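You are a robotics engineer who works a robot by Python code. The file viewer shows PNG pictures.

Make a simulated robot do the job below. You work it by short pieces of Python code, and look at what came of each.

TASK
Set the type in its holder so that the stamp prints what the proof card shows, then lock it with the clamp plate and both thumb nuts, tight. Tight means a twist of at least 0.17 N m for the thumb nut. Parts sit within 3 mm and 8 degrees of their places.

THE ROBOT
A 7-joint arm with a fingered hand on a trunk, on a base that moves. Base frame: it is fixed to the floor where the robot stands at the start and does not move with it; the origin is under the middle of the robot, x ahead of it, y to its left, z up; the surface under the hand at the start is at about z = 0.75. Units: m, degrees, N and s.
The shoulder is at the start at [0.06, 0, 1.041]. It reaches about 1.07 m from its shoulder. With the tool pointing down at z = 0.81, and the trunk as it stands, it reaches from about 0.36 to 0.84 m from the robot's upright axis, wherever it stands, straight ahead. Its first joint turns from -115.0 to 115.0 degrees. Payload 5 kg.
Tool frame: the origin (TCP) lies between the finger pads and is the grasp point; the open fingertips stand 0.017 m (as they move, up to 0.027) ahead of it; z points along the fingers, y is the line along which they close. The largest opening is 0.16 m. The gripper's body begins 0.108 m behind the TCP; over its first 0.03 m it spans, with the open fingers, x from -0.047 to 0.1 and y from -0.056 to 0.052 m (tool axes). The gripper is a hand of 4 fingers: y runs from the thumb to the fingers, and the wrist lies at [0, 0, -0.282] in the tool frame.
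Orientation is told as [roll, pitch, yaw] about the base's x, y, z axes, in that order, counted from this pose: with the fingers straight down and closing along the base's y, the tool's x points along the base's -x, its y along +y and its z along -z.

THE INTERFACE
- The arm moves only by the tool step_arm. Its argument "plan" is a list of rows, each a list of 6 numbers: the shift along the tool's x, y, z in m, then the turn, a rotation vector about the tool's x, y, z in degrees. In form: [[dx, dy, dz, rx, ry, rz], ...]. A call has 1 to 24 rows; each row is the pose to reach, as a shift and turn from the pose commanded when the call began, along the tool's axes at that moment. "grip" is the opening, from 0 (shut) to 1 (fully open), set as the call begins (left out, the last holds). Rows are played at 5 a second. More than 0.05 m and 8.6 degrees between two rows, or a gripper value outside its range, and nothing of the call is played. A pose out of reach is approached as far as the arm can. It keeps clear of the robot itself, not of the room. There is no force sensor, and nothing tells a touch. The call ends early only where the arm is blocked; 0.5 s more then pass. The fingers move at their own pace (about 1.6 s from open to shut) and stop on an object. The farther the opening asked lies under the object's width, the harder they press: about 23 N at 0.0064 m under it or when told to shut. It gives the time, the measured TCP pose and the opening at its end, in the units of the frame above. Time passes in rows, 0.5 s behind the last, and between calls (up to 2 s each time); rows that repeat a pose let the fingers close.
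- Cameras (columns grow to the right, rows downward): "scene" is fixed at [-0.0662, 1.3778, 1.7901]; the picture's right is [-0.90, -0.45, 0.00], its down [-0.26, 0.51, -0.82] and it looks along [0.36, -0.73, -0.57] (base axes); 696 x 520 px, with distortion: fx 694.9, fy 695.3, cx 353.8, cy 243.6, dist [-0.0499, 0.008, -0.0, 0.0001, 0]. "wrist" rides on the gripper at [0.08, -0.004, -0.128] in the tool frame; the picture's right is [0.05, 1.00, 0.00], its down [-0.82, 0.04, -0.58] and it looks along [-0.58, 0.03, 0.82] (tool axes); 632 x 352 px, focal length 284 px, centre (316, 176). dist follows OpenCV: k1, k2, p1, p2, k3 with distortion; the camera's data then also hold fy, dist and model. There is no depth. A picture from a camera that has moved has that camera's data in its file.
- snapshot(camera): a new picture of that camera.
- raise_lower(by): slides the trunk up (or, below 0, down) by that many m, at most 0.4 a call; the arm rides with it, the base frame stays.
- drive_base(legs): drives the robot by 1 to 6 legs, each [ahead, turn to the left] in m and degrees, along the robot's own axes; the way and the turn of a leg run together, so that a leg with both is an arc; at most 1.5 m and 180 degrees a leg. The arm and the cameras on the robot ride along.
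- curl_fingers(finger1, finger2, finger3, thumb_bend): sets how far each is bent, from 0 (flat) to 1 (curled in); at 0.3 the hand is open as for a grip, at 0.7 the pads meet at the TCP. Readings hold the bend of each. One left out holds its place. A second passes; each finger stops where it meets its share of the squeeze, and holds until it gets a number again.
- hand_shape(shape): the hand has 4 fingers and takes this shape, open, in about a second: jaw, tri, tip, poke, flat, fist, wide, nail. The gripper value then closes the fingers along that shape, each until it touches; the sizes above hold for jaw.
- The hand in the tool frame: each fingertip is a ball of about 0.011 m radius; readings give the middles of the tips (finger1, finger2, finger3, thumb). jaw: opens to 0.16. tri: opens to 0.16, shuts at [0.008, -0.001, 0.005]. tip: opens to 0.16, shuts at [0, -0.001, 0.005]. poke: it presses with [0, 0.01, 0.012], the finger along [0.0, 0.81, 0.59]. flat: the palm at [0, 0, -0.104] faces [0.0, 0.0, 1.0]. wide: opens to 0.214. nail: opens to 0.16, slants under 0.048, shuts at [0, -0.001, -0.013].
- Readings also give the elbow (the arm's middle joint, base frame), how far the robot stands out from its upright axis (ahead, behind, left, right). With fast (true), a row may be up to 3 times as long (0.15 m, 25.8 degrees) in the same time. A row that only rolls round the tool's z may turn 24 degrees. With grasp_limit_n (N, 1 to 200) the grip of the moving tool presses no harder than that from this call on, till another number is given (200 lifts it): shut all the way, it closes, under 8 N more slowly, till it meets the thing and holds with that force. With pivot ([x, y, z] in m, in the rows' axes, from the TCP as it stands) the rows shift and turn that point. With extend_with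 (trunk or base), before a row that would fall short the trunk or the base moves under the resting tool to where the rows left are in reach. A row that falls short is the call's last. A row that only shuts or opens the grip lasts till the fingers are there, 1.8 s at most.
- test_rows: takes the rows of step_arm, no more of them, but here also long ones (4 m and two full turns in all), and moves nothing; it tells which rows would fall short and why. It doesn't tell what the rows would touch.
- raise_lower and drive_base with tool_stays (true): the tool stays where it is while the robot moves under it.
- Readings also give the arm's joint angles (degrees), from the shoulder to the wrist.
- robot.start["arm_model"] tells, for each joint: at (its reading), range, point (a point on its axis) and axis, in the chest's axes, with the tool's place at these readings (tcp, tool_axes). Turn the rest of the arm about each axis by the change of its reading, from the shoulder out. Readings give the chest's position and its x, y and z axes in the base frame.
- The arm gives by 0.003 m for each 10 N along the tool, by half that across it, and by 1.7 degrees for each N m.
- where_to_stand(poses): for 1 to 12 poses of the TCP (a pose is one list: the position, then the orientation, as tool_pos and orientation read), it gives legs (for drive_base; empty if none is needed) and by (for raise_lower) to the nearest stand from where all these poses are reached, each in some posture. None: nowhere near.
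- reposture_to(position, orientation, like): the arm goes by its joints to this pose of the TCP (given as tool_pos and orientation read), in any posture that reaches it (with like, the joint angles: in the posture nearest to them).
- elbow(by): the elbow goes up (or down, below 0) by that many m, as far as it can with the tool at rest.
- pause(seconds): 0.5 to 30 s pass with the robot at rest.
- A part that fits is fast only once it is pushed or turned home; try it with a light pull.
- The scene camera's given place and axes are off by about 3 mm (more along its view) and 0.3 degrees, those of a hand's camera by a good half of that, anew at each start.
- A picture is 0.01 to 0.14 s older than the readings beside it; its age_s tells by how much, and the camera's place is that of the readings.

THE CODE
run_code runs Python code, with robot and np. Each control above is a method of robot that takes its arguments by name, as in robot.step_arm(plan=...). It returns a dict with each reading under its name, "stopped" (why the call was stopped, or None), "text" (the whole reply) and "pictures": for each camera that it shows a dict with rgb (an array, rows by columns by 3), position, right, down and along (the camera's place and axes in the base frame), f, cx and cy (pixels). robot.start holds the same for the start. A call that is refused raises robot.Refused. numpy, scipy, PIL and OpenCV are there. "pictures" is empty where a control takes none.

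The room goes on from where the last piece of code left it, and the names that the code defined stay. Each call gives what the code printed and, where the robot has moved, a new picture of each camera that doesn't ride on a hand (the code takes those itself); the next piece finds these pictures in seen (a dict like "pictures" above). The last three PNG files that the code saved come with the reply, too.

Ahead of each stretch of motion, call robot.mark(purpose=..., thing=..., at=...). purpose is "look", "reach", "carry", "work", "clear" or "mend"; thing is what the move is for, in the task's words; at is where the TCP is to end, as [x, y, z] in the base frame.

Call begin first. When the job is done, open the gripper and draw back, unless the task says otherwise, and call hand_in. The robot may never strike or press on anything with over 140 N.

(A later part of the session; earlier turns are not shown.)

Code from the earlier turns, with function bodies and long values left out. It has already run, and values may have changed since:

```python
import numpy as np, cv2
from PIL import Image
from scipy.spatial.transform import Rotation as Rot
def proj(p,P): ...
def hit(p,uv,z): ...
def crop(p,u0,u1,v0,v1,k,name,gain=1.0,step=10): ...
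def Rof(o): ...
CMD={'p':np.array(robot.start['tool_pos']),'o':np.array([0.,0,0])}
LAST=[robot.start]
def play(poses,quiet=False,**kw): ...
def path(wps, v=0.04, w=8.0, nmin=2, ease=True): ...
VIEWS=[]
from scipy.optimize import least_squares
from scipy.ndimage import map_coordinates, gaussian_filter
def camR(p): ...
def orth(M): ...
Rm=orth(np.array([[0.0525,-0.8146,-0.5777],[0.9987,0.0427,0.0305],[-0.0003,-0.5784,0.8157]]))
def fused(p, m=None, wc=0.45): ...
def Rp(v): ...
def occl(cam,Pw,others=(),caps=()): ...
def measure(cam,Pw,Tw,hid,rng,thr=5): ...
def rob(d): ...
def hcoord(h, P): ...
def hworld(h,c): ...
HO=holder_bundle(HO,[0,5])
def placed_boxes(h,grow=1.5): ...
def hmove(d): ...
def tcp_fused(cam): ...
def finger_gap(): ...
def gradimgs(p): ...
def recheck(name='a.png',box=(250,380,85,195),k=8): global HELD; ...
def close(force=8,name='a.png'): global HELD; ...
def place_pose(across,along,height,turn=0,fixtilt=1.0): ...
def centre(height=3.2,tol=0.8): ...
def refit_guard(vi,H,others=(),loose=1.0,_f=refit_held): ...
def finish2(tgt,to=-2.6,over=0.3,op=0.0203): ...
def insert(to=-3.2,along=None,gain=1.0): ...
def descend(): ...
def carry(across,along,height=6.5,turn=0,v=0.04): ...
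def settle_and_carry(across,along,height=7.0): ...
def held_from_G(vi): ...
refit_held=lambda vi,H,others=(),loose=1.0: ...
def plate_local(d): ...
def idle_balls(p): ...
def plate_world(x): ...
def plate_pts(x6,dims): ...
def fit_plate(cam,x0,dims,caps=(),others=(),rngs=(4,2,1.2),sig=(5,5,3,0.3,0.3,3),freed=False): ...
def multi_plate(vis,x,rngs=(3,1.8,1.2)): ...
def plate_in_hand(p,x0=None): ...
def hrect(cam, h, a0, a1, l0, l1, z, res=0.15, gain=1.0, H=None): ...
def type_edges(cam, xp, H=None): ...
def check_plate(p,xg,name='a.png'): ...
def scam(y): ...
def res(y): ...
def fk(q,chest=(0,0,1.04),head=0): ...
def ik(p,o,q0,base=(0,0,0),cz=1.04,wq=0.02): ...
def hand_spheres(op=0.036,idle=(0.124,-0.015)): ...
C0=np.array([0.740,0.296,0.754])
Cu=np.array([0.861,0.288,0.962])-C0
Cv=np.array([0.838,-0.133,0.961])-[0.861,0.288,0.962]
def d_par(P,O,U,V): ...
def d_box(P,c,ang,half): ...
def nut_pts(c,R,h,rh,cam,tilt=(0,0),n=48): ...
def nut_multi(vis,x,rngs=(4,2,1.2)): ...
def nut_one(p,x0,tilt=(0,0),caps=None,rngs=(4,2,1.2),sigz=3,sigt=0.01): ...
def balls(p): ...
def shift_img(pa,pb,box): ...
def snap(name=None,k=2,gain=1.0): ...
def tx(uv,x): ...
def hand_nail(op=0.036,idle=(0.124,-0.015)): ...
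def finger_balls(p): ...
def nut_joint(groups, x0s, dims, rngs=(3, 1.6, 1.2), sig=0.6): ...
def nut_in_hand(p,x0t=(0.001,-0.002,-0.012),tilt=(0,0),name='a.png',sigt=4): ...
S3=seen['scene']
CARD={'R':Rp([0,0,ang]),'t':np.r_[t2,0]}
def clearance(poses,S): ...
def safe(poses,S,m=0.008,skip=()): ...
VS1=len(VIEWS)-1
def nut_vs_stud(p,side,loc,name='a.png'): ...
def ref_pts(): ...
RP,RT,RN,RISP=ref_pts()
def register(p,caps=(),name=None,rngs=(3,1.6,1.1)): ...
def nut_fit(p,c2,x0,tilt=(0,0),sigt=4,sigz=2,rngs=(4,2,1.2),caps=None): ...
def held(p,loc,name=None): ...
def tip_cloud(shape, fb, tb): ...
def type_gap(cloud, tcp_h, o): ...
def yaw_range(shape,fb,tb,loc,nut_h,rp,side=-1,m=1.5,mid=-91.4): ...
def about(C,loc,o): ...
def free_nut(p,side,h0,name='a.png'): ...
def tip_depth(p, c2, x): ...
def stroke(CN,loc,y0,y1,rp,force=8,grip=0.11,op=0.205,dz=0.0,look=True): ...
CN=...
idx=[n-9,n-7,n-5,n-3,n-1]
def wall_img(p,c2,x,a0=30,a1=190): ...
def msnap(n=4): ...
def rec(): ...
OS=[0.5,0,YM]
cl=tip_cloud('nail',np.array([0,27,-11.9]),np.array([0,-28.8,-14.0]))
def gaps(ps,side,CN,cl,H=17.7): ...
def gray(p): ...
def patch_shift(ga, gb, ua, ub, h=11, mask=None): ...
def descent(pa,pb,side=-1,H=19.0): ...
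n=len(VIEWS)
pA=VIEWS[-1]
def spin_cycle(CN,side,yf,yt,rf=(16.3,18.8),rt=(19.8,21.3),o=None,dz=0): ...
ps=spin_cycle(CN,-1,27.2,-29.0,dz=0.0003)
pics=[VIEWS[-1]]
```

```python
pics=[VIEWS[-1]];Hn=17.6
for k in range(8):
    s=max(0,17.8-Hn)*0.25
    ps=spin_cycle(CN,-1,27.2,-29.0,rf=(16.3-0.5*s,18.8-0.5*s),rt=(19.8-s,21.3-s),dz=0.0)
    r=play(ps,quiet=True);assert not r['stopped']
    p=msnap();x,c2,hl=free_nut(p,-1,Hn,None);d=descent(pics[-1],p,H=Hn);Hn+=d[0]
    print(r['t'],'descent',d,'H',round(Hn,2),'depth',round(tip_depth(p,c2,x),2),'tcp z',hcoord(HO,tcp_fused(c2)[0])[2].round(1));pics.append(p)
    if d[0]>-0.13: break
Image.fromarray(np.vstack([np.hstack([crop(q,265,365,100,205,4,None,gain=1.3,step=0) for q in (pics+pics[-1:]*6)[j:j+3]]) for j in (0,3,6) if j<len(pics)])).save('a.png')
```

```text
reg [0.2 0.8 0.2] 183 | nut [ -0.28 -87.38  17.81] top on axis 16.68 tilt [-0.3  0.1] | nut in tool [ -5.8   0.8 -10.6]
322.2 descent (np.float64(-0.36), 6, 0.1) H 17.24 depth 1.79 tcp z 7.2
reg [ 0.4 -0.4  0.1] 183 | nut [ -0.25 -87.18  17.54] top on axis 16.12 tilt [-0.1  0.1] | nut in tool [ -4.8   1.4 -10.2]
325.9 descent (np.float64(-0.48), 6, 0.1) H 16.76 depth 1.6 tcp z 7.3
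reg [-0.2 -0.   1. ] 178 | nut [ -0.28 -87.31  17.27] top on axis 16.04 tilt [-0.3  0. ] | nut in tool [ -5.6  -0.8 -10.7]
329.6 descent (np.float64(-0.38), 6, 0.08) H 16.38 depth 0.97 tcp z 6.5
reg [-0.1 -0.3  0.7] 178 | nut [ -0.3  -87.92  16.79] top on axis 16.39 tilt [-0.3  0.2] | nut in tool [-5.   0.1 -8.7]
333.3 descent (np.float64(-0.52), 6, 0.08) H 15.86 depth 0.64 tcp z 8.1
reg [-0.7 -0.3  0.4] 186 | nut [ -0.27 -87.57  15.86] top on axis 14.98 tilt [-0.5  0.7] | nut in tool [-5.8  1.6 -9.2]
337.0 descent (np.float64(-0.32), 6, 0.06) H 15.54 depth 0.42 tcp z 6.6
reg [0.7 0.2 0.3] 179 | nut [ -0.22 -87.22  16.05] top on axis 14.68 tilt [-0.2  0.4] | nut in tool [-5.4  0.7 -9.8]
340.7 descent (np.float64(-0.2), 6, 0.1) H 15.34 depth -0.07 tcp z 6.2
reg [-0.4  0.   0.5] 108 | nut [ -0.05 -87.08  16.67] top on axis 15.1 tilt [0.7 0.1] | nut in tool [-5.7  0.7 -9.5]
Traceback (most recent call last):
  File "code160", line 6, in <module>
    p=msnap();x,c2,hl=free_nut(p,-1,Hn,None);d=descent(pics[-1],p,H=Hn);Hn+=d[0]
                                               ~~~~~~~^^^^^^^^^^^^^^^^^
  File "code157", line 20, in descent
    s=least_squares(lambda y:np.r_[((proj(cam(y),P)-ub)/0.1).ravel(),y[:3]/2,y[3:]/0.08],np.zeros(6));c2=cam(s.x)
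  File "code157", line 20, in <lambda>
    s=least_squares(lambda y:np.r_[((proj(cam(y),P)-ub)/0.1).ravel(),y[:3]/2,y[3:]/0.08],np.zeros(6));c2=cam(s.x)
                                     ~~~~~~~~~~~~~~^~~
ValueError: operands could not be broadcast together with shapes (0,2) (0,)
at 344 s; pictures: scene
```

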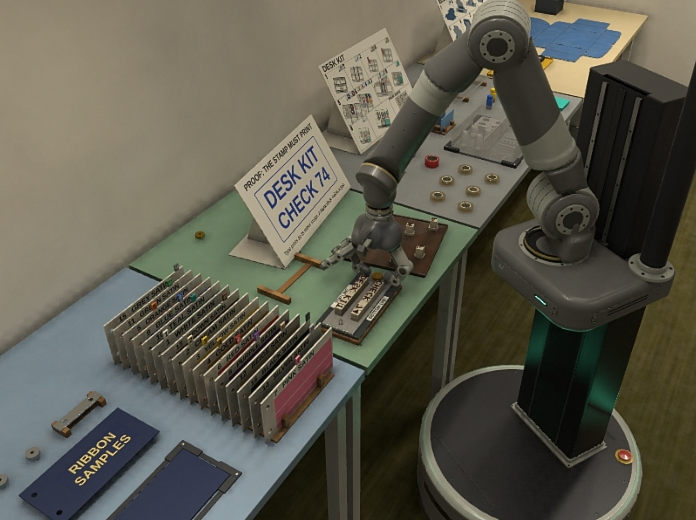

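```python
Image.fromarray(np.vstack([crop(q,150,500,0,260,3,None,gain=1.2,step=20) for q in (pics[-1],VIEWS[-1])])).save('a.png')
print(LAST[0]['text'])
Image.fromarray(np.hstack([crop(q,300,420,250,360,5,None,gain=1.4) for q in (S3,seen['scene'])])).save('b.png')
```

```text
t: 344.4
tool_pos: [0.4573, 0.2109, 0.7787]
orientation: [0.5, 0.0, -91.4]
opening: 0.0324
shape: nail
bend: [0.01, 0.67, 0.01, 0.52]
fingertips: [[0.0292, 0.1241, -0.0141], [0.0, 0.0266, -0.0122], [-0.0296, 0.1245, -0.0149], [0.0, -0.0285, -0.014]]
joint angles: [22.6, 20.2, -20.1, 133.9, 6.7, 31.6, -6.7]
elbow: [0.2346, 0.1961, 1.3893]
joints allow a turn about the tool's z of: [280.0, -220.0]
trunk travel left (down, up): [-0.65, 0.34]
robot x, y, heading: [0.0528, 0.0685, 54.5]
stands out: [0.458, 0.302, 0.345, 0.39]
chest position: [0.0527, 0.0735, 1.0403]
chest axes: [[0.5787, 0.8155, -0.0001], [-0.8155, 0.5787, 0.0002], [0.0002, 0.0, 1.0]]
at 344 s; pictures: a.png, b.png
```

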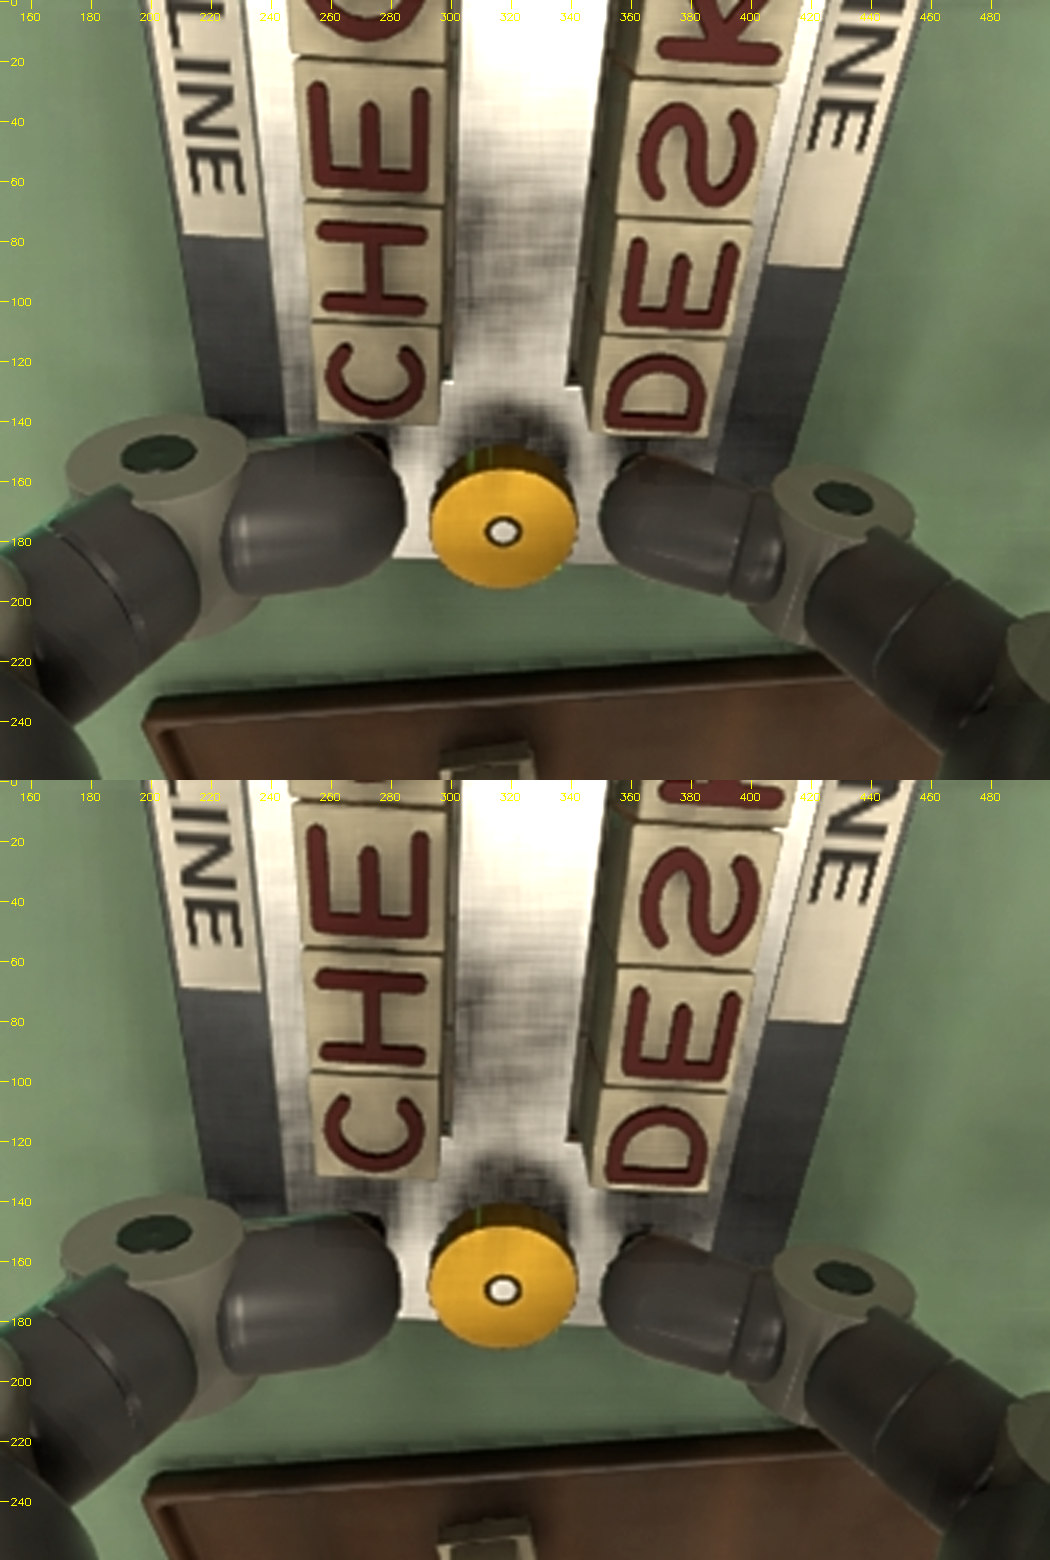

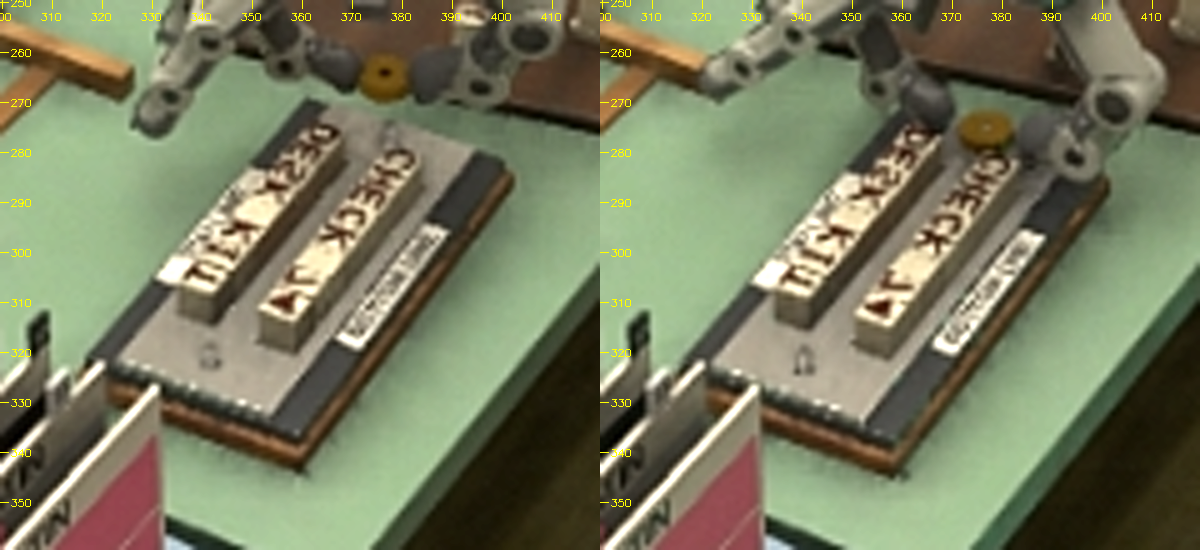

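```python
HO_hist=[HO.copy()]
def refit_holder(p,guess=(0,0,0),caps=(),rngs=(5,3,1.6,1.1)):
    global HO,RP,RT,RN,RISP
    cam=fused(p);H0=HO.copy();HO=H0.copy();HO[:3]+=guess;caps=finger_balls(p)+list(caps)
    for rng in rngs:
        RP,RT,RN,RISP=ref_pts();L=np.array([hcoord(HO,q) for q in RP])
        dv=cam['position']-RP;face=(RN*dv).sum(1)/np.linalg.norm(dv,axis=1)
        hid=occl(cam,RP,(),[(a,b+0.001) for a,b in caps])|(RISP&((face>0.05)|occl(cam,RP,placed_boxes(HO))))
        q,nn,ok=measure(cam,RP,RT,hid,rng)
        f=lambda y:(np.array([y[0],y[1],y[3]])+L@Rp([0,0,y[2]]).T)*1e-3
        y=least_squares(lambda y:np.r_[0.5*rob(((proj(cam,f(y))-q)*nn).sum(1)[ok]/(0.5 if rng<2 else 1.2)),(y[3]-H0[3])/0.5],HO[:4]).x
        HO=np.r_[y[:3],H0[3:]]
    RP,RT,RN,RISP=ref_pts();print('holder',y.round(2),'moved',(y[:3]-H0[:3]).round(2),ok.sum())
    return y
HOa=HO.copy();y0=refit_holder(pics[-1],caps=[(hworld(HO,[0.2,-88.2,12]),0.0135)]);HO=HOa.copy()
y1=refit_holder(VIEWS[-1],(0,4,0),caps=[(hworld(HO,[0.2,-84.2,12]),0.0135)]);HO_hist.append(HO.copy())
def stud_height(p,side,Hn):
    x,c2,hl=free_nut(p,side,Hn,None);N=x[:3]*1e-3;u0,v0=proj(c2,N)
    g=np.arange(-7,7,0.1);U,V=np.meshgrid(u0+g,v0+g);B=map_coordinates(p['rgb'][...,2].astype(float),[V,U],order=3)
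    w=np.clip(B-(B.max()+np.percentile(B,20))/2,0,None)>0
    uv=np.array([U[w].mean(),V[w].mean()]);cp=c2['position'];q=hit(c2,uv,N[2]);d=(N-cp)[:2];tanv=np.linalg.norm(d)/(cp[2]-N[2])
    return round(float((q-N)[:2]@d/np.linalg.norm(d)/tanv*1e3),2)
print('tip over nut top',stud_height(VIEWS[-1],-1,15.2))
Hk=HO.copy();HO=HOa.copy();RP,RT,RN,RISP=ref_pts()
for q in pics[-3:]: print('before',stud_height(q,-1,15.5))
HO=Hk;RP,RT,RN,RISP=ref_pts()
Image.fromarray(np.hstack([crop(q,295,340,145,200,7,None,gain=1.2,step=0) for q in pics[-3:]+[VIEWS[-1]]])).save('a.png')
```

```text
holder [460.39 291.93  -1.42 771.73] moved [ 0.69  0.13 -0.03] 183
holder [459.55 295.73  -1.55 771.52] moved [-0.15  3.93 -0.16] 172
reg [ 0. -0. -0.] 171 | nut [ -0.19 -87.02  16.51] top on axis 14.76 tilt [-0.1 -0.1] | nut in tool [-1.7  0.5 -8.8]
tip over nut top 0.03
reg [-0.1 -0.3  0.7] 178 | nut [ -0.27 -88.05  16.6 ] top on axis 16.39 tilt [-0.4  0.3] | nut in tool [-5.1  0.1 -8.5]
before -0.46
reg [-0.7 -0.3  0.4] 186 | nut [ -0.26 -87.69  15.68] top on axis 14.97 tilt [-0.7  0.5] | nut in tool [-5.9  1.6 -9. ]
before -0.1
reg [0.7 0.2 0.3] 179 | nut [ -0.22 -87.2   16.08] top on axis 14.68 tilt [-0.2  0.3] | nut in tool [-5.4  0.7 -9.9]
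before 0.07
at 344 s; pictures: a.png
```

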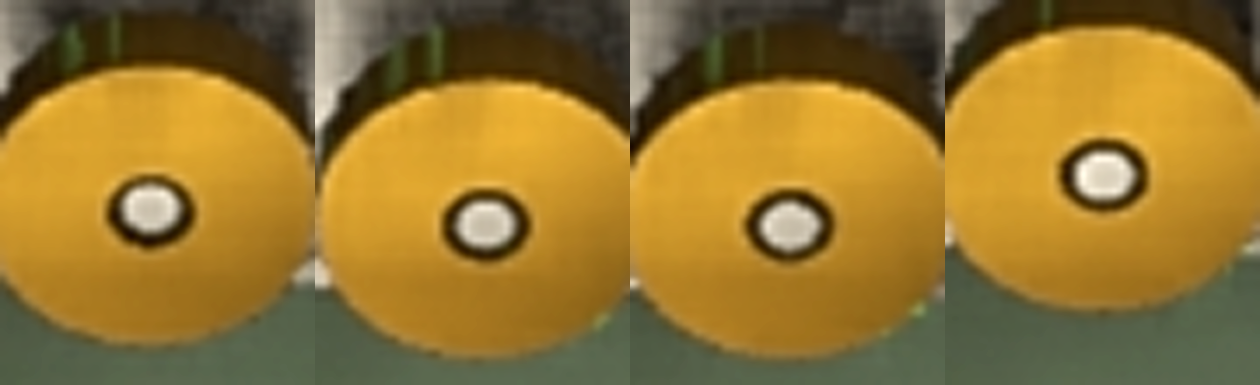

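```python
CN[:2]+=(hworld(HO,[0.2,-88.2,0])-hworld(HOa,[0.2,-88.2,0]))[:2];CN[2]=0.7786+0.012
loc=np.array([0.0,-0.0013,-0.012]);YM=-90+HO[2]
def hyaw(p,side):
    # the hand's yaw against the holder, from the picture (6-dof fit of the camera)
    cam=fused(p);caps=finger_balls(p)+[(hworld(HO,[0.2,88.2*side,12]),0.0135)]
    dv=cam['position']-RP;face=(RN*dv).sum(1)/np.linalg.norm(dv,axis=1)
    hid=occl(cam,RP,(),[(a,b+0.001) for a,b in caps])|(RISP&((face>0.05)|occl(cam,RP,placed_boxes(HO))))
    c0=hworld(HO,[0.2,88.2*side,0]);f=lambda y:(RP-c0)@Rp([0,0,y[3]]).T+c0+y[:3]*1e-3;y=np.zeros(4)
    for rng in (3,1.6,1.1):
        q,nn,ok=measure(cam,f(y),RT,hid,rng)
        y=least_squares(lambda y:np.r_[0.5*rob(((proj(cam,f(y))-q)*nn).sum(1)[ok]/(0.5 if rng<2 else 1)),y[:3]/[2,2,0.8]],y).x
    return y
def knurl(p,c2,x):
    N=x[:3]*1e-3;d=c2['position']-N;ac=np.degrees(np.arctan2(d[1],d[0]));a=np.arange(ac-55,ac+55,0.25);hh=np.arange(-2,-6.2,-0.4)
    A,Hh=np.meshgrid(np.radians(a),hh);P=N+np.stack([np.cos(A)*0.01247,np.sin(A)*0.01247,Hh*1e-3],-1);uv=proj(c2,P)
    g=map_coordinates(np.log(p['rgb'][...,1].astype(float)+10),[uv[...,1],uv[...,0]],order=3).mean(0)
    from scipy.ndimage import gaussian_filter1d as gf
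    g=g-gf(g,30);z=(g*np.hanning(len(g))*np.exp(-1j*24*np.radians(a))).sum()/len(g)
    return round(float((-np.degrees(np.angle(z))/24)%15),1),round(float(abs(z))*100,2)
rows=[];pics=[]
def rec(side=-1,Hn=15.3):
    p=msnap();x,c2,_=free_nut(p,side,Hn,None);d=c2['position']-x[:3]*1e-3;ac=90 if d[1]>0 else -90
    rows.append(wall_img(p,c2,x,ac-80,ac+80));pics.append(p);y=hyaw(p,side)
    print('   cmd yaw',CMD['o'][2].round(1),'read',p['ori'][2],'holder turn',y[3].round(2),'knurl',knurl(p,c2,x),'open',p['opening'],(p['tips'][[1,3]]*1e3).round(1).tolist())
cur=np.r_[CMD['p'],CMD['o']];a=about(CN,loc,[0.3,0,YM+18])
r=play([cur+(a-cur)*f for f in (0.3,0.7,1.0)],quiet=True);rec()
r=play([a],quiet=True,grip=0.0,grasp_limit_n=200);rec()
for th in (7,-4,-15):
    y0=CMD['o'][2];r=play([about(CN,loc,[0.3,0,y_]) for y_ in np.linspace(y0,YM+th,3)[1:]],quiet=True);assert not r['stopped'];rec()
Image.fromarray(np.vstack(rows)).save('a.png')
Image.fromarray(np.vstack([np.hstack([crop(q,265,365,120,200,6,None,gain=1.5,step=0) for q in pics[k:k+2]]) for k in (1,3)])).save('b.png')
```

```text
reg [ 0.5 -0.4  0.9] 146 | nut [ -0.3  -87.8   16.22] top on axis 15.6 tilt [ 0.6 -0.1] | nut in tool [  0.   -2.1 -11.3]
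   cmd yaw -73.5 read -73.4 holder turn -0.13 knurl (4.5, 1.86) open 0.0324 [[0.0, 26.6, -12.2], [0.0, -28.5, -14.0]]
reg [ 0.3 -0.5  1. ] 149 | nut [ -0.14 -88.09  15.72] top on axis 15.56 tilt [ 0.3 -0.1] | nut in tool [ -0.4  -2.  -11.1]
   cmd yaw -73.5 read -73.6 holder turn -0.1 knurl (4.2, 1.54) open 0.0195 [[0.2, 16.8, -12.3], [0.1, -22.7, -14.5]]
reg [ 0.2 -0.1  1. ] 153 | nut [ -0.18 -88.07  15.62] top on axis 15.43 tilt [-0.   0.1] | nut in tool [ -0.5  -1.7 -10.5]
   cmd yaw -84.5 read -84.2 holder turn -0.04 knurl (0.0, 2.01) open 0.0168 [[0.2, 16.8, -12.3], [0.1, -22.7, -14.5]]
reg [0.2 0.3 0.7] 163 | nut [ -0.24 -86.92  16.61] top on axis 14.71 tilt [-0.3  0.1] | nut in tool [ -0.2  -1.6 -11. ]
   cmd yaw -95.5 read -95.6 holder turn -0.12 knurl (5.9, 0.7) open 0.0171 [[0.2, 16.8, -12.3], [0.1, -22.7, -14.5]]
reg [-0.4  0.1  0.9] 155 | nut [ -0.14 -87.07  16.43] top on axis 14.72 tilt [-0.4  0.1] | nut in tool [ -0.2  -1.6 -10.8]
   cmd yaw -106.5 read -106.2 holder turn -0.06 knurl (12.0, 0.97) open 0.0169 [[0.2, 16.8, -12.3], [0.1, -22.7, -14.5]]
at 349 s; pictures: scene, a.png, b.png
```

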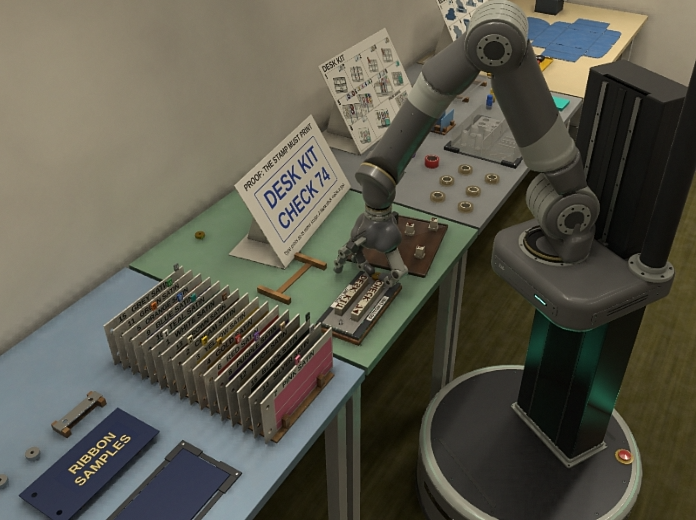

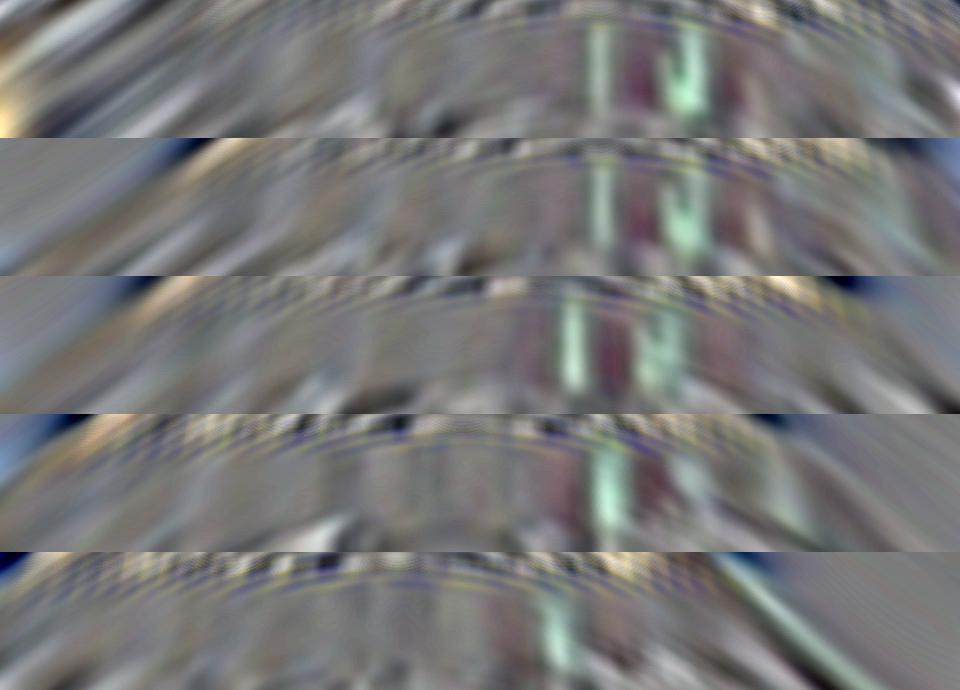

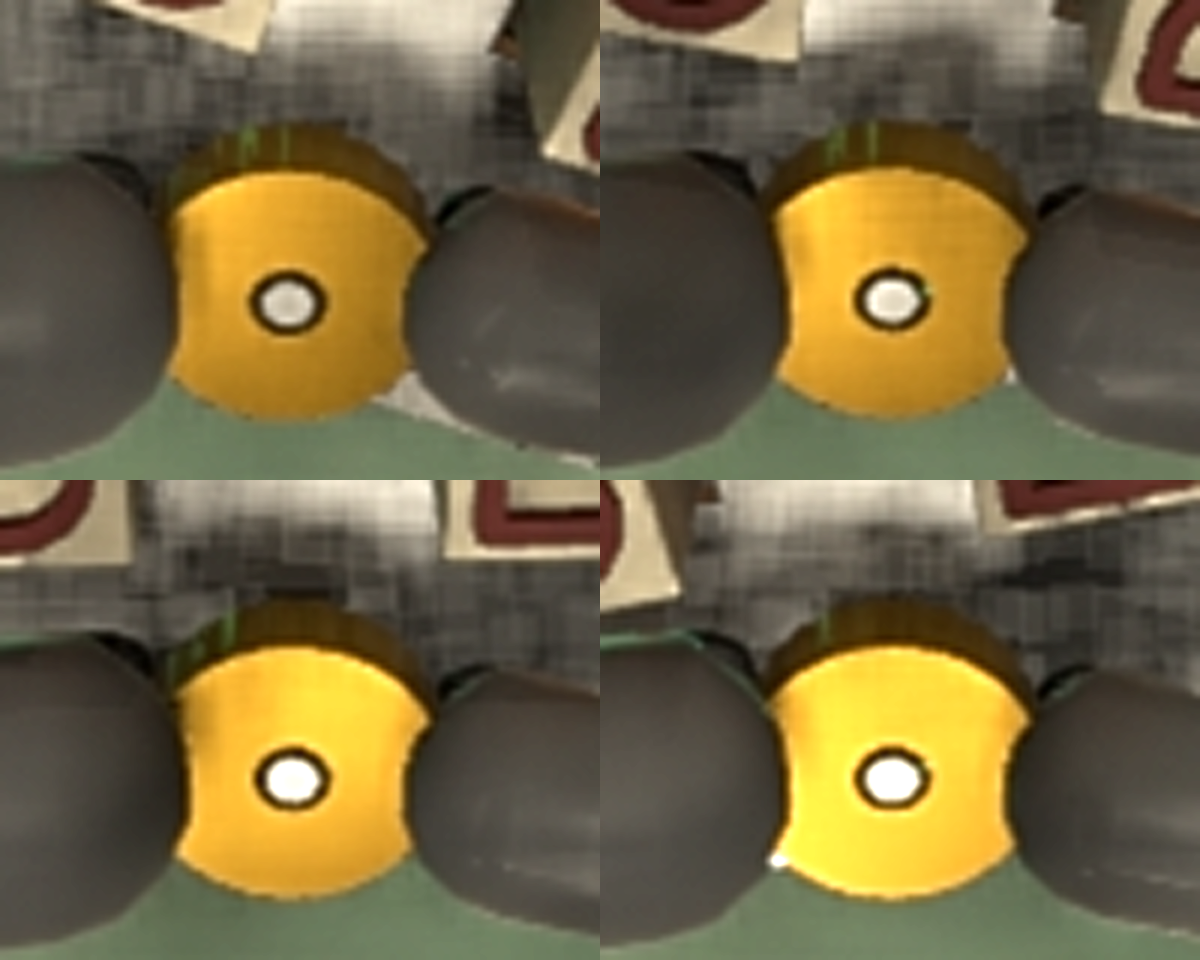

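```python
def cam_delta(pa,pb,side):
    # motion of the camera against the holder between two close pictures: shift (mm) and turn (deg), base axes
    ca=register(pa,[(hworld(HO,[0.2,88.2*side,15]),0.0135)])[0];ga,gb=gray(pa),gray(pb)
    P=[hworld(HO,[a,l*side,23.5]) for a in (-20,20) for l in (57,41,25,9)]+[hworld(HO,[a,l*side,0.3]) for a in (-46,46) for l in (40,30,20,8)]
    P=np.array(P);ua=proj(ca,P);keep=[];ub=[]
    for k in range(len(P)):
        if ua[k,1]<20 or ua[k,1]>330: continue
        try: u,cc=patch_shift(ga,gb,ua[k],ua[k],13)
        except Exception: continue
        if cc>0.93: keep.append(k);ub.append(u)
    P=P[keep];ub=np.array(ub);c0=hworld(HO,[0.2,88.2*side,15])
    def cam(y):
        Rr=Rot.from_rotvec(y[3:],degrees=True).as_matrix();q=dict(ca);Rc=Rr@camR(ca);q.update(position=c0+Rr@(ca['position']-c0)+y[:3]*1e-3,right=Rc[:,0],down=Rc[:,1],along=Rc[:,2]);return q
    s=least_squares(lambda y:np.r_[rob(((proj(cam(y),P)-ub)/0.08).ravel()),y[:3]/2,y[3:5]/0.15,y[5]/1],np.zeros(6))
    sd=np.sqrt(np.diag(np.linalg.inv(s.jac.T@s.jac)))
    return s.x.round(2),len(P),round(sd[5],3)
pa=msnap()
r=play([np.r_[CMD['p'],CMD['o']]],quiet=True,grip=0.205);rec()
print(cam_delta(pa,pics[-1],-1),pa['ori'],pics[-1]['ori'])
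Image.fromarray(np.vstack(rows[-2:])).save('a.png')
print('thumb cap',shift_img(pics[1],pa,(195,235,140,165)),'finger cap',shift_img(pics[1],pa,(398,428,155,175)))
```

```text
reg [ 0.1 -0.3  0.2] 156 | nut [ -0.02 -87.03  16.43] top on axis 14.67 tilt [-0.5  0.2] | nut in tool [  0.5  -0.8 -12.3]
   cmd yaw -106.5 read -106.4 holder turn 0.74 knurl (13.6, 1.37) open 0.0328 [[-0.1, 27.9, -11.6], [-0.2, -29.5, -14.1]]
(array([-0.85, -0.32, -0.97, -0.04,  0.05, -0.35]), 10, np.float64(0.033)) [   0.7    0.2 -106.2] [   0.5    0.1 -106.4]
thumb cap [2.08 0.12] finger cap [-0.06 -0.29]
at 350 s; pictures: scene, a.png
```

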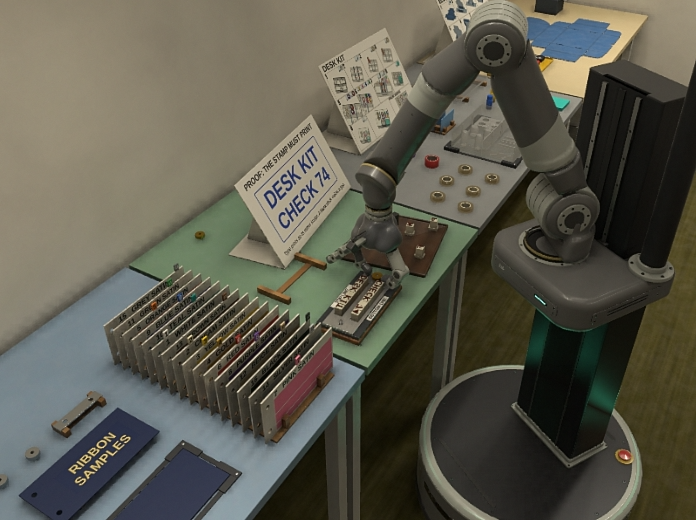

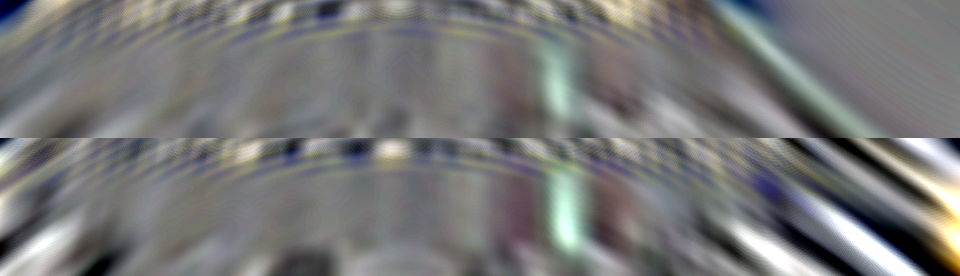

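```python
rows=[];pics=[]
CN[:2]+=[0.0005,0]
r=play([about(CN,loc,[0.3,0,YM+t]) for t in (-10,-2,6,13.5,18)],quiet=True);rec()
r=play([about(CN,loc,[0.3,0,YM+18])],quiet=True,grip=0.0,grasp_limit_n=200)
for th in (7,-4,-15):
    y0=CMD['o'][2];r=play([about(CN,loc,[0.3,0,y_]) for y_ in np.linspace(y0,YM+th,3)[1:]],quiet=True);assert not r['stopped'];rec()
pa=pics[-1]
r=play([np.r_[CMD['p'],CMD['o']]],quiet=True,grip=0.205);rec()
print(cam_delta(pa,pics[-1],-1))
Image.fromarray(np.vstack(rows)).save('a.png')
Image.fromarray(np.vstack([np.hstack([crop(q,265,365,120,200,6,None,gain=1.5,step=0) for q in pics[k:k+2]]) for k in (1,3)])).save('b.png')
```

```text
reg [ 0.3  0.5 -0.2] 161 | nut [  0.1  -87.26  16.27] top on axis 14.77 tilt [0.5 0.3] | nut in tool [  0.9  -1.8 -11.1]
   cmd yaw -73.5 read -73.6 holder turn 0.36 knurl (13.9, 2.36) open 0.0323 [[-0.1, 27.9, -11.6], [-0.2, -29.5, -14.1]]
reg [ 0.4 -0.   0.9] 154 | nut [ -0.16 -87.93  15.79] top on axis 15.37 tilt [-0.1  0.2] | nut in tool [  1.2  -1.5 -10.6]
   cmd yaw -84.5 read -84.0 holder turn -0.06 knurl (12.6, 1.78) open 0.0168 [[-0.2, 18.4, -10.4], [0.4, -23.1, -14.2]]
reg [ 0.4 -0.1  0.7] 148 | nut [ -0.15 -86.92  16.86] top on axis 14.95 tilt [-0.3  0.2] | nut in tool [  1.   -1.7 -11.2]
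   cmd yaw -95.5 read -95.4 holder turn 0.74 knurl (13.1, 0.89) open 0.0166 [[-0.2, 17.3, -11.9], [0.1, -23.3, -15.1]]
reg [ 0.5 -0.   0.8] 141 | nut [ -0.18 -87.69  16.5 ] top on axis 15.72 tilt [-0.5  0.1] | nut in tool [  0.2  -1.6 -10.9]
   cmd yaw -106.5 read -106.4 holder turn -0.1 knurl (12.2, 1.07) open 0.016 [[-0.2, 17.3, -11.9], [0.1, -23.3, -15.1]]
reg [0.  0.2 0.8] 153 | nut [ -0.15 -87.63  16.68] top on axis 15.82 tilt [-0.3 -0. ] | nut in tool [  0.9  -2.2 -11.6]
   cmd yaw -106.5 read -106.7 holder turn -0.02 knurl (12.8, 1.19) open 0.0332 [[-0.5, 27.0, -11.6], [-0.6, -29.4, -13.8]]
(array([ 0.39, -0.73, -0.48, -0.  , -0.2 , -0.38]), 9, np.float64(0.035))
at 357 s; pictures: scene, a.png, b.png
```

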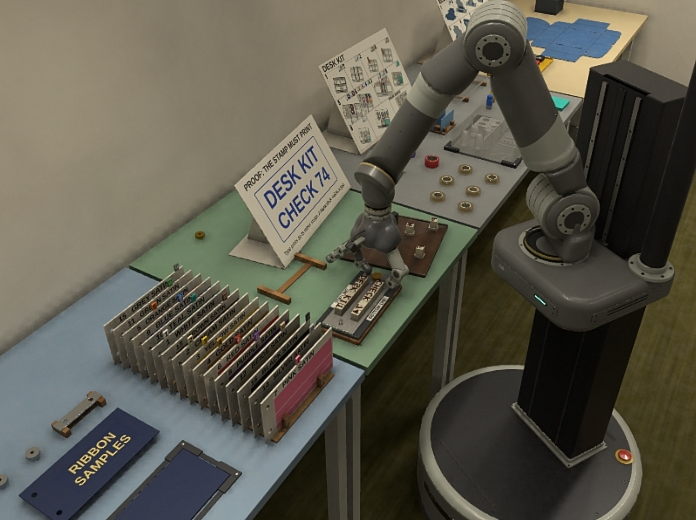

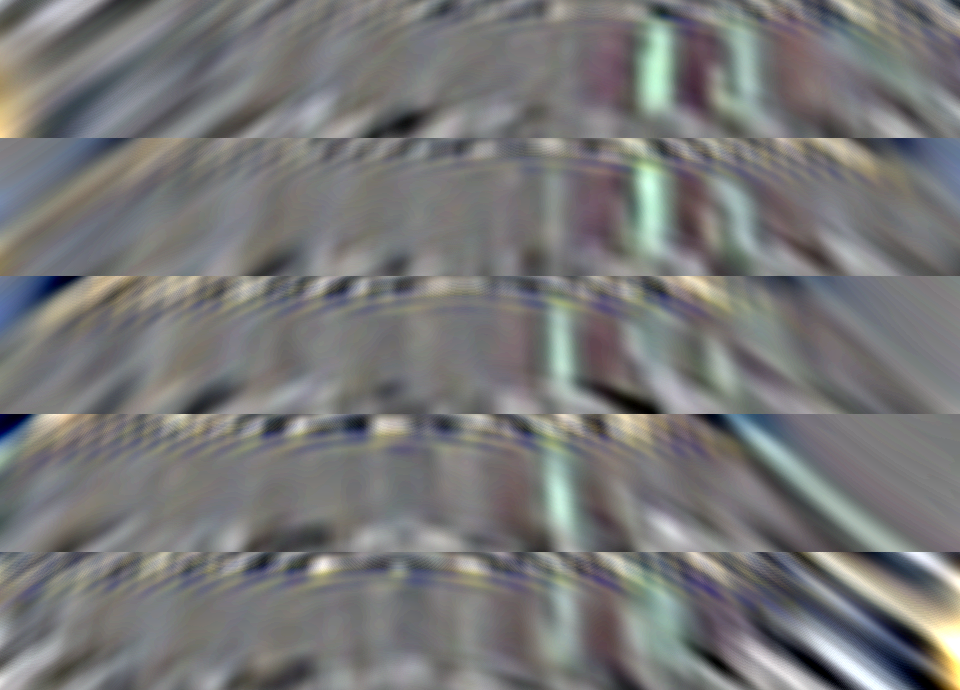

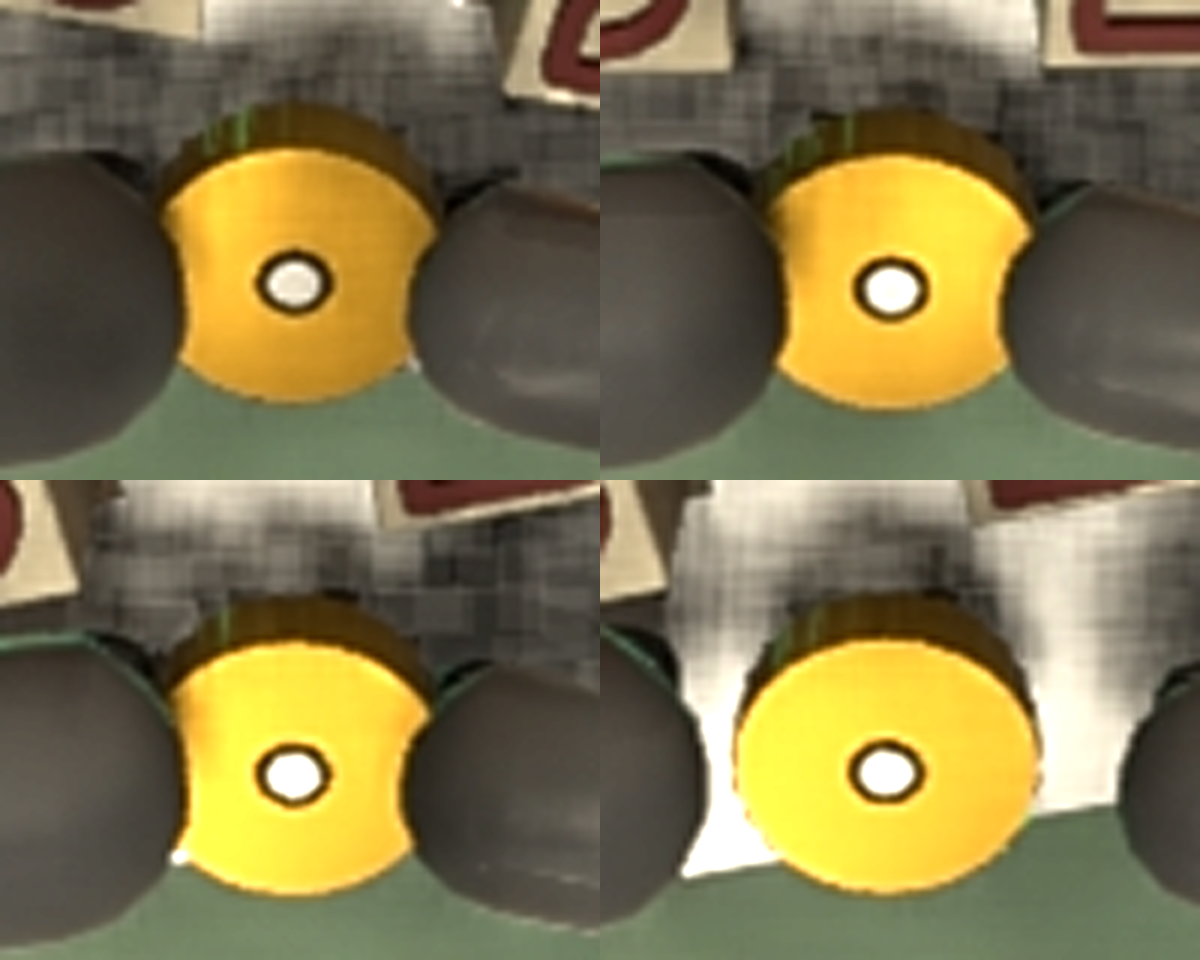

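```python
def yaw_err(v):
    Rc=Rof(v['cmd'][3:]);e1=Rot.from_matrix(Rof(v['ori'])@Rc.T).as_rotvec(degrees=True)
    Rt=camR(v)@(Rm@Rot.from_rotvec([0.07,-0.02,0],degrees=True).as_matrix()).T;e2=Rot.from_matrix(orth(Rt)@Rc.T).as_rotvec(degrees=True)
    return e1[2],e2[2]
for i in range(166,len(VIEWS)):
    v=VIEWS[i]
    if abs(v['cmd'][5]+91.4)<0.05: continue
    print(i,round(v['cmd'][5],1),v['opening'],np.round(yaw_err(v),2),((v['tool_pos']-v['cmd'][:3])*1e3).round(1))
```

```text
166 -107.5 0.0193 [-0.19 -0.23] [ 1.   1.  -1.6]
167 -69.0 0.0325 [0.5  0.39] [-0.4  0.3 -2.1]
168 -110.5 0.0195 [0.1  0.05] [ 1.8  1.  -1.1]
169 -69.0 0.0326 [-0.   -0.15] [ 0.2  1.4 -3. ]
170 -110.5 0.0188 [-0.2  -0.27] [ 0.4  1.  -1.1]
171 -69.0 0.033 [ 0.   -0.07] [ 1.   1.5 -2.6]
172 -110.5 0.0196 [-0.1  -0.16] [ 0.4  1.3 -2.2]
173 -69.0 0.0327 [0.3  0.09] [ 0.9  0.7 -2.1]
174 -110.5 0.0199 [-0.3  -0.35] [ 0.5  0.1 -1.9]
175 -69.0 0.0332 [ 0.   -0.11] [ 1.4  0.4 -2.2]
176 -69.0 0.0332 [ 0.   -0.11] [ 1.4  0.4 -2.2]
177 -73.0 0.0206 [0.1 0. ] [ 0.5  0.8 -2.1]
178 -78.0 0.0202 [0.1  0.11] [ 0.4  0.9 -2.1]
179 -83.0 0.0202 [0.   0.05] [ 0.4  0.9 -2.1]
180 -110.5 0.0201 [-0.1  -0.05] [ 1.3  2.3 -2.3]
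195 -73.5 0.0324 [0.15 0.04] [ 1.3 -0.1 -1.8]
196 -73.5 0.0195 [-0.05 -0.11] [ 1.2 -0.  -2.1]
197 -84.5 0.0168 [0.35 0.33] [ 1.  -0.1 -1.4]
198 -95.5 0.0171 [-0.05  0.05] [ 0.3  2.5 -0.9]
199 -106.5 0.0169 [0.35 0.44] [ 0.5  2.3 -0.9]
200 -106.5 0.0169 [0.35 0.44] [ 0.5  2.3 -0.9]
201 -106.5 0.0328 [0.15 0.14] [-0.   0.9 -2.9]
202 -73.5 0.0323 [-0.05 -0.01] [ 0.6  0.8 -2. ]
203 -84.5 0.0168 [0.55 0.37] [ 0.  -0.2 -1. ]
204 -95.5 0.0166 [0.15 0.04] [ 0.1  0.2 -1.3]
205 -106.5 0.016 [0.15 0.05] [-0.   0.7 -1.1]
206 -106.5 0.0332 [-0.15 -0.21] [ 0.5  0.  -1.5]
at 357 s; pictures: none, as the robot has not moved
```

```python
rows=[];pics=[]
r=play([about(CN+[0,0,-0.0002*k],loc,[0.0,0,YM+t]) for k,t in enumerate((-10,-2,6,13.5,17.5))],quiet=True);rec()
CL=CN+[0,0,-0.003]
a=about(CL,loc,[0.0,0,YM+17.5])
r=play([about(CN+[0,0,-0.001],loc,[0,0,YM+17.5])],quiet=True,grip=0.0,grasp_limit_n=200)
r=play([a,about(CL,loc,[0,0,YM+12]),about(CL,loc,[0,0,YM+4.5])],quiet=True);rec()
r=play([about(CL,loc,[0,0,YM+t]) for t in (-2,-8.5,-14.5)],quiet=True);assert not r['stopped'];rec()
pa=pics[-1]
r=play([np.r_[CMD['p'],CMD['o']]],quiet=True,grip=0.205);rec()
print(cam_delta(pa,pics[-1],-1),[np.round(yaw_err(q),2) for q in pics])
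Image.fromarray(np.vstack(rows)).save('a.png')
Image.fromarray(np.vstack([np.hstack([crop(q,265,365,120,200,6,None,gain=1.5,step=0) for q in pics[k:k+2]]) for k in (0,2)])).save('b.png')
```

```text
reg [-0.3 -0.2  0.6] 149 | nut [ -0.34 -87.12  16.5 ] top on axis 14.8 tilt [ 0.4 -0.1] | nut in tool [  1.6  -1.6 -11.9]
   cmd yaw -74.0 read -74.2 holder turn -0.09 knurl (12.8, 2.11) open 0.0334 [[-0.5, 27.0, -11.6], [-0.6, -29.4, -13.8]]
reg [0.4 0.  0.9] 145 | nut [ -0.26 -87.72  16.4 ] top on axis 15.66 tilt [ 0.2 -0.3] | nut in tool [  3.4  -1.5 -12.9]
   cmd yaw -87.0 read -86.7 holder turn -0.01 knurl (12.4, 1.33) open 0.0176 [[-0.5, 17.6, -12.0], [-0.5, -22.6, -14.7]]
reg [0.3 0.3 0.7] 142 | nut [ -0.14 -87.53  16.62] top on axis 15.6 tilt [-0.  0.] | nut in tool [  1.3  -1.5 -12.3]
   cmd yaw -106.0 read -105.8 holder turn 0.06 knurl (12.4, 1.33) open 0.017 [[-0.5, 17.6, -12.0], [-0.5, -22.6, -14.7]]
reg [0.5 0.2 0.6] 148 | nut [ -0.03 -87.64  16.55] top on axis 15.71 tilt [-0.4  0.1] | nut in tool [  0.9  -1.7 -13.9]
   cmd yaw -106.0 read -106.0 holder turn 0.12 knurl (12.7, 1.16) open 0.0372 [[-0.3, 30.1, -12.3], [-0.2, -29.2, -14.3]]
(array([ 0.21,  0.26, -1.78, -0.02, -0.11, -0.48]), 7, np.float64(0.041)) [array([-0.15, -0.19]), array([0.35, 0.29]), array([0.25, 0.21]), array([ 0.05, -0.07])]
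at 364 s; pictures: scene, a.png, b.png
```

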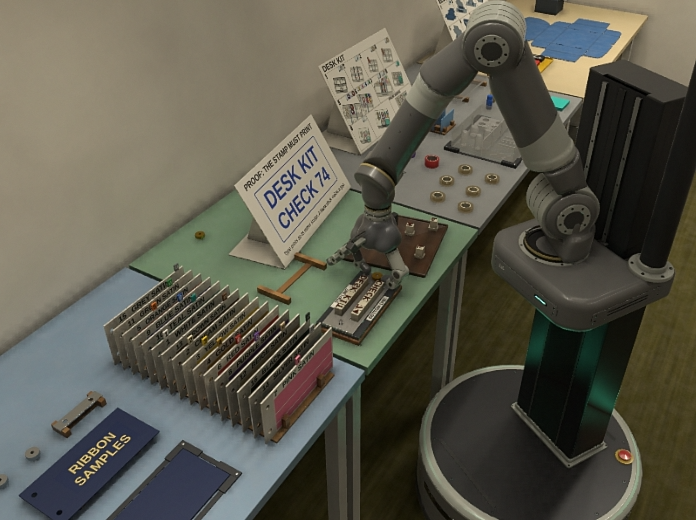

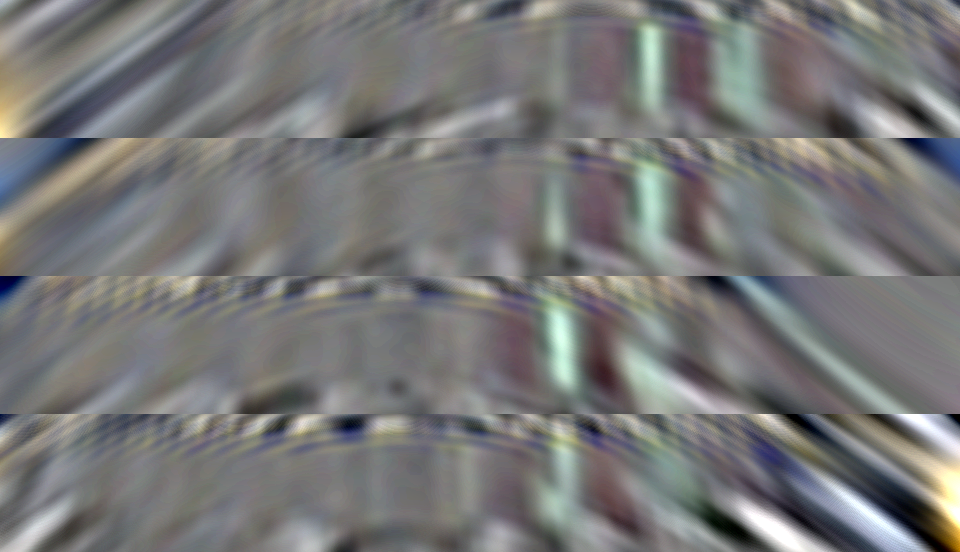

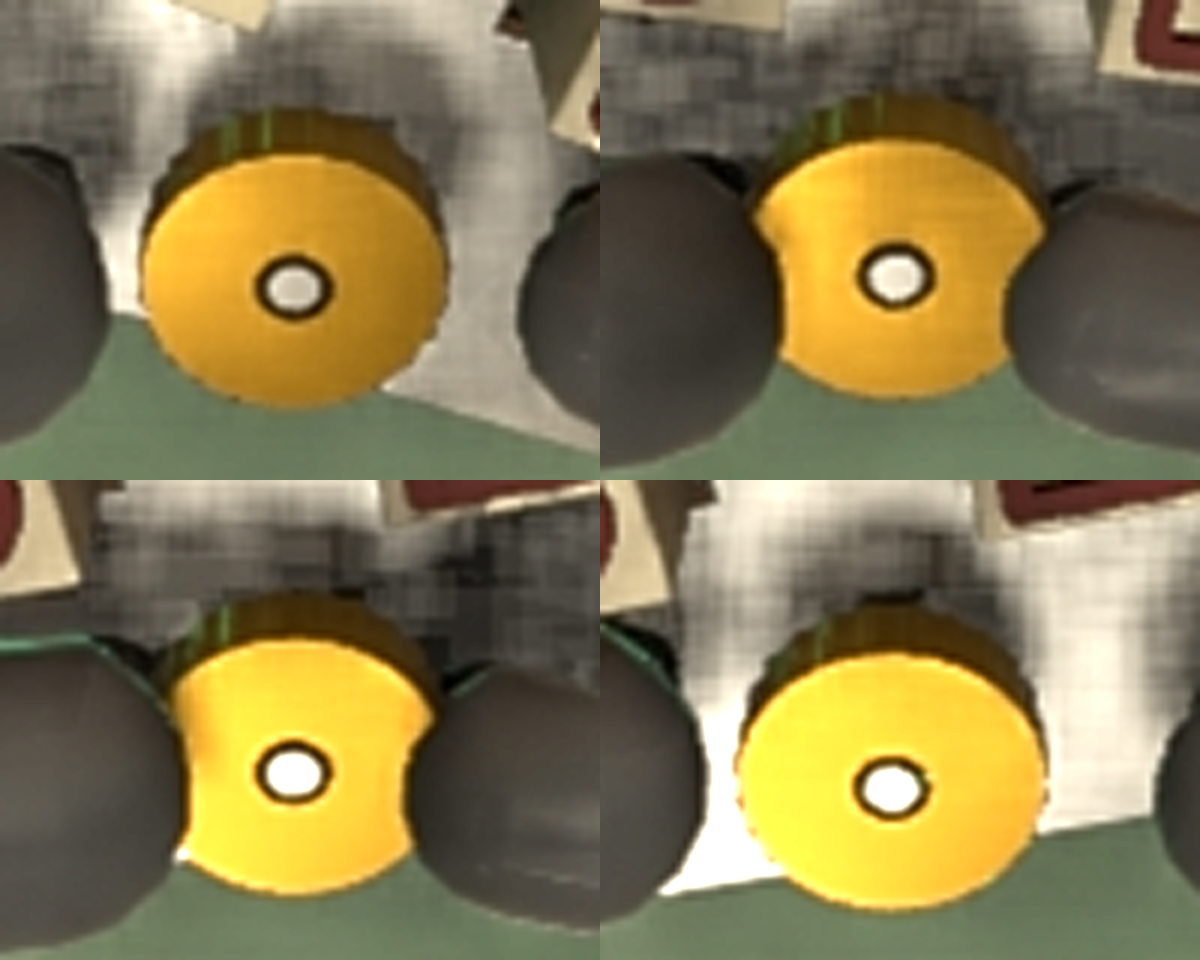

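```python
N2=np.array([0.9605,0.225,0.7624])
o2=[1.2,-4,-4]
q,e=ik(np.r_[N2[:2],0.751],o2,np.array([25,66,-10,45,-18,81,-106.]),(0.14,0.15,30.6));pp,RR,pts=fk(q,(0.14,0.15,1.04),30.6);print(q.round(),e,pts[3:6].round(3))
seg=np.array([pts[3]+(pts[5]-pts[3])*f for f in np.linspace(0,1,20)]);print('forearm axis to card',d_par((seg-CARD['t'])@CARD['R'],C0,Cu,Cv).min())
for yw in (88.5,106,71):
    q,e=ik(hworld(HO,[0,88.2,6]),[0,0,yw],np.array([-10,14,10,138,-4,36,-150.]),(0.14,0.15,30.6));print(yw,q.round(),round(e,1))
robot.mark(purpose='clear',thing='thumb nut',at=[0.46,0.207,0.815])
c=CMD['p'].copy()
ps=path([[c[0],c[1],0.792,0,0,-104],[c[0]+0.004,c[1],0.818,0,0,-101],[0.53,0.24,0.91,0.5,-2,-72],[0.66,0.29,0.985,1,-4,-35]],v=0.035)
safe(ps,hand_nail(0.037),0.015,skip=('tray','table','rest'))
r=play(ps[:3],quiet=True) if False else None
r=play(ps);assert not r['stopped']
p=snap('w0.png',gain=1.2)
robot.mark(purpose='reach',thing='thumb nut',at=[float(N2[0]),float(N2[1]),0.751])
r=robot.drive_base(legs=[[0.119,-24]],tool_stays=True);LAST[0]=r;print(r['text'])
p=snap('w.png',gain=1.2)
```

```text
[  24.   68.  -10.   45.  -10.   74. -108.] 3.650330491956092e-12 [[0.563 0.219 1.149]
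 [0.694 0.224 1.136]
 [0.94  0.221 1.032]]
forearm axis to card 0.10485832404599349
88.5 [   3.   16.   10.  140.  -14.   28. -142.] 0.0
106 [   3.   16.   10.  140.  -14.   28. -160.] 0.0
71 [   3.   16.   10.  140.  -14.   28. -125.] 0.0
{'card': 0.0983, 'strut': 0.1374, 'foot': 0.1054, 'rack': 0.1322, 'wall': 0.274, 'rest': 0.0286, 'tray': 0.0296, 'spares': 0.0561, 'table': 0.0346}
t 366.5 pos [0.6597, 0.2921, 0.9823] ori [1.1, -3.7, -34.9] open 0.0329 stop None | cmd [0.66  0.29  0.985] [  1.  -4. -35.]
   tips [[0.0304, 0.1255, -0.0149], [-0.0001, 0.0272, -0.012], [-0.0297, 0.1231, -0.0126], [-0.0002, -0.0292, -0.0143]] J [26.2, 26.1, -14.7, 86.2, -17.1, 77.1, -63.5]
t: 370.7
tool_pos: [0.66, 0.2894, 0.9823]
orientation: [1.2, -4.1, -35.3]
opening: 0.0329
shape: nail
bend: [0.01, 0.67, 0.02, 0.52]
fingertips: [[0.0304, 0.1255, -0.0149], [-0.0001, 0.0272, -0.012], [-0.0297, 0.1231, -0.0126], [-0.0002, -0.0292, -0.0143]]
joint angles: [11.4, 9.0, -5.5, 109.5, -20.3, 68.0, -58.8]
elbow: [0.288, 0.2138, 1.4163]
trunk travel left (down, up): [-0.65, 0.34]
robot x, y, heading: [0.1407, 0.1526, 30.6]
stands out: [0.66, 0.302, 0.345, 0.345]
chest position: [0.1389, 0.153, 1.0409]
chest axes: [[0.8625, 0.506, 0.0], [-0.506, 0.8625, -0.0001], [0.0, 0.0001, 1.0]]
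at 371 s; pictures: scene, w0.png, w.png
```

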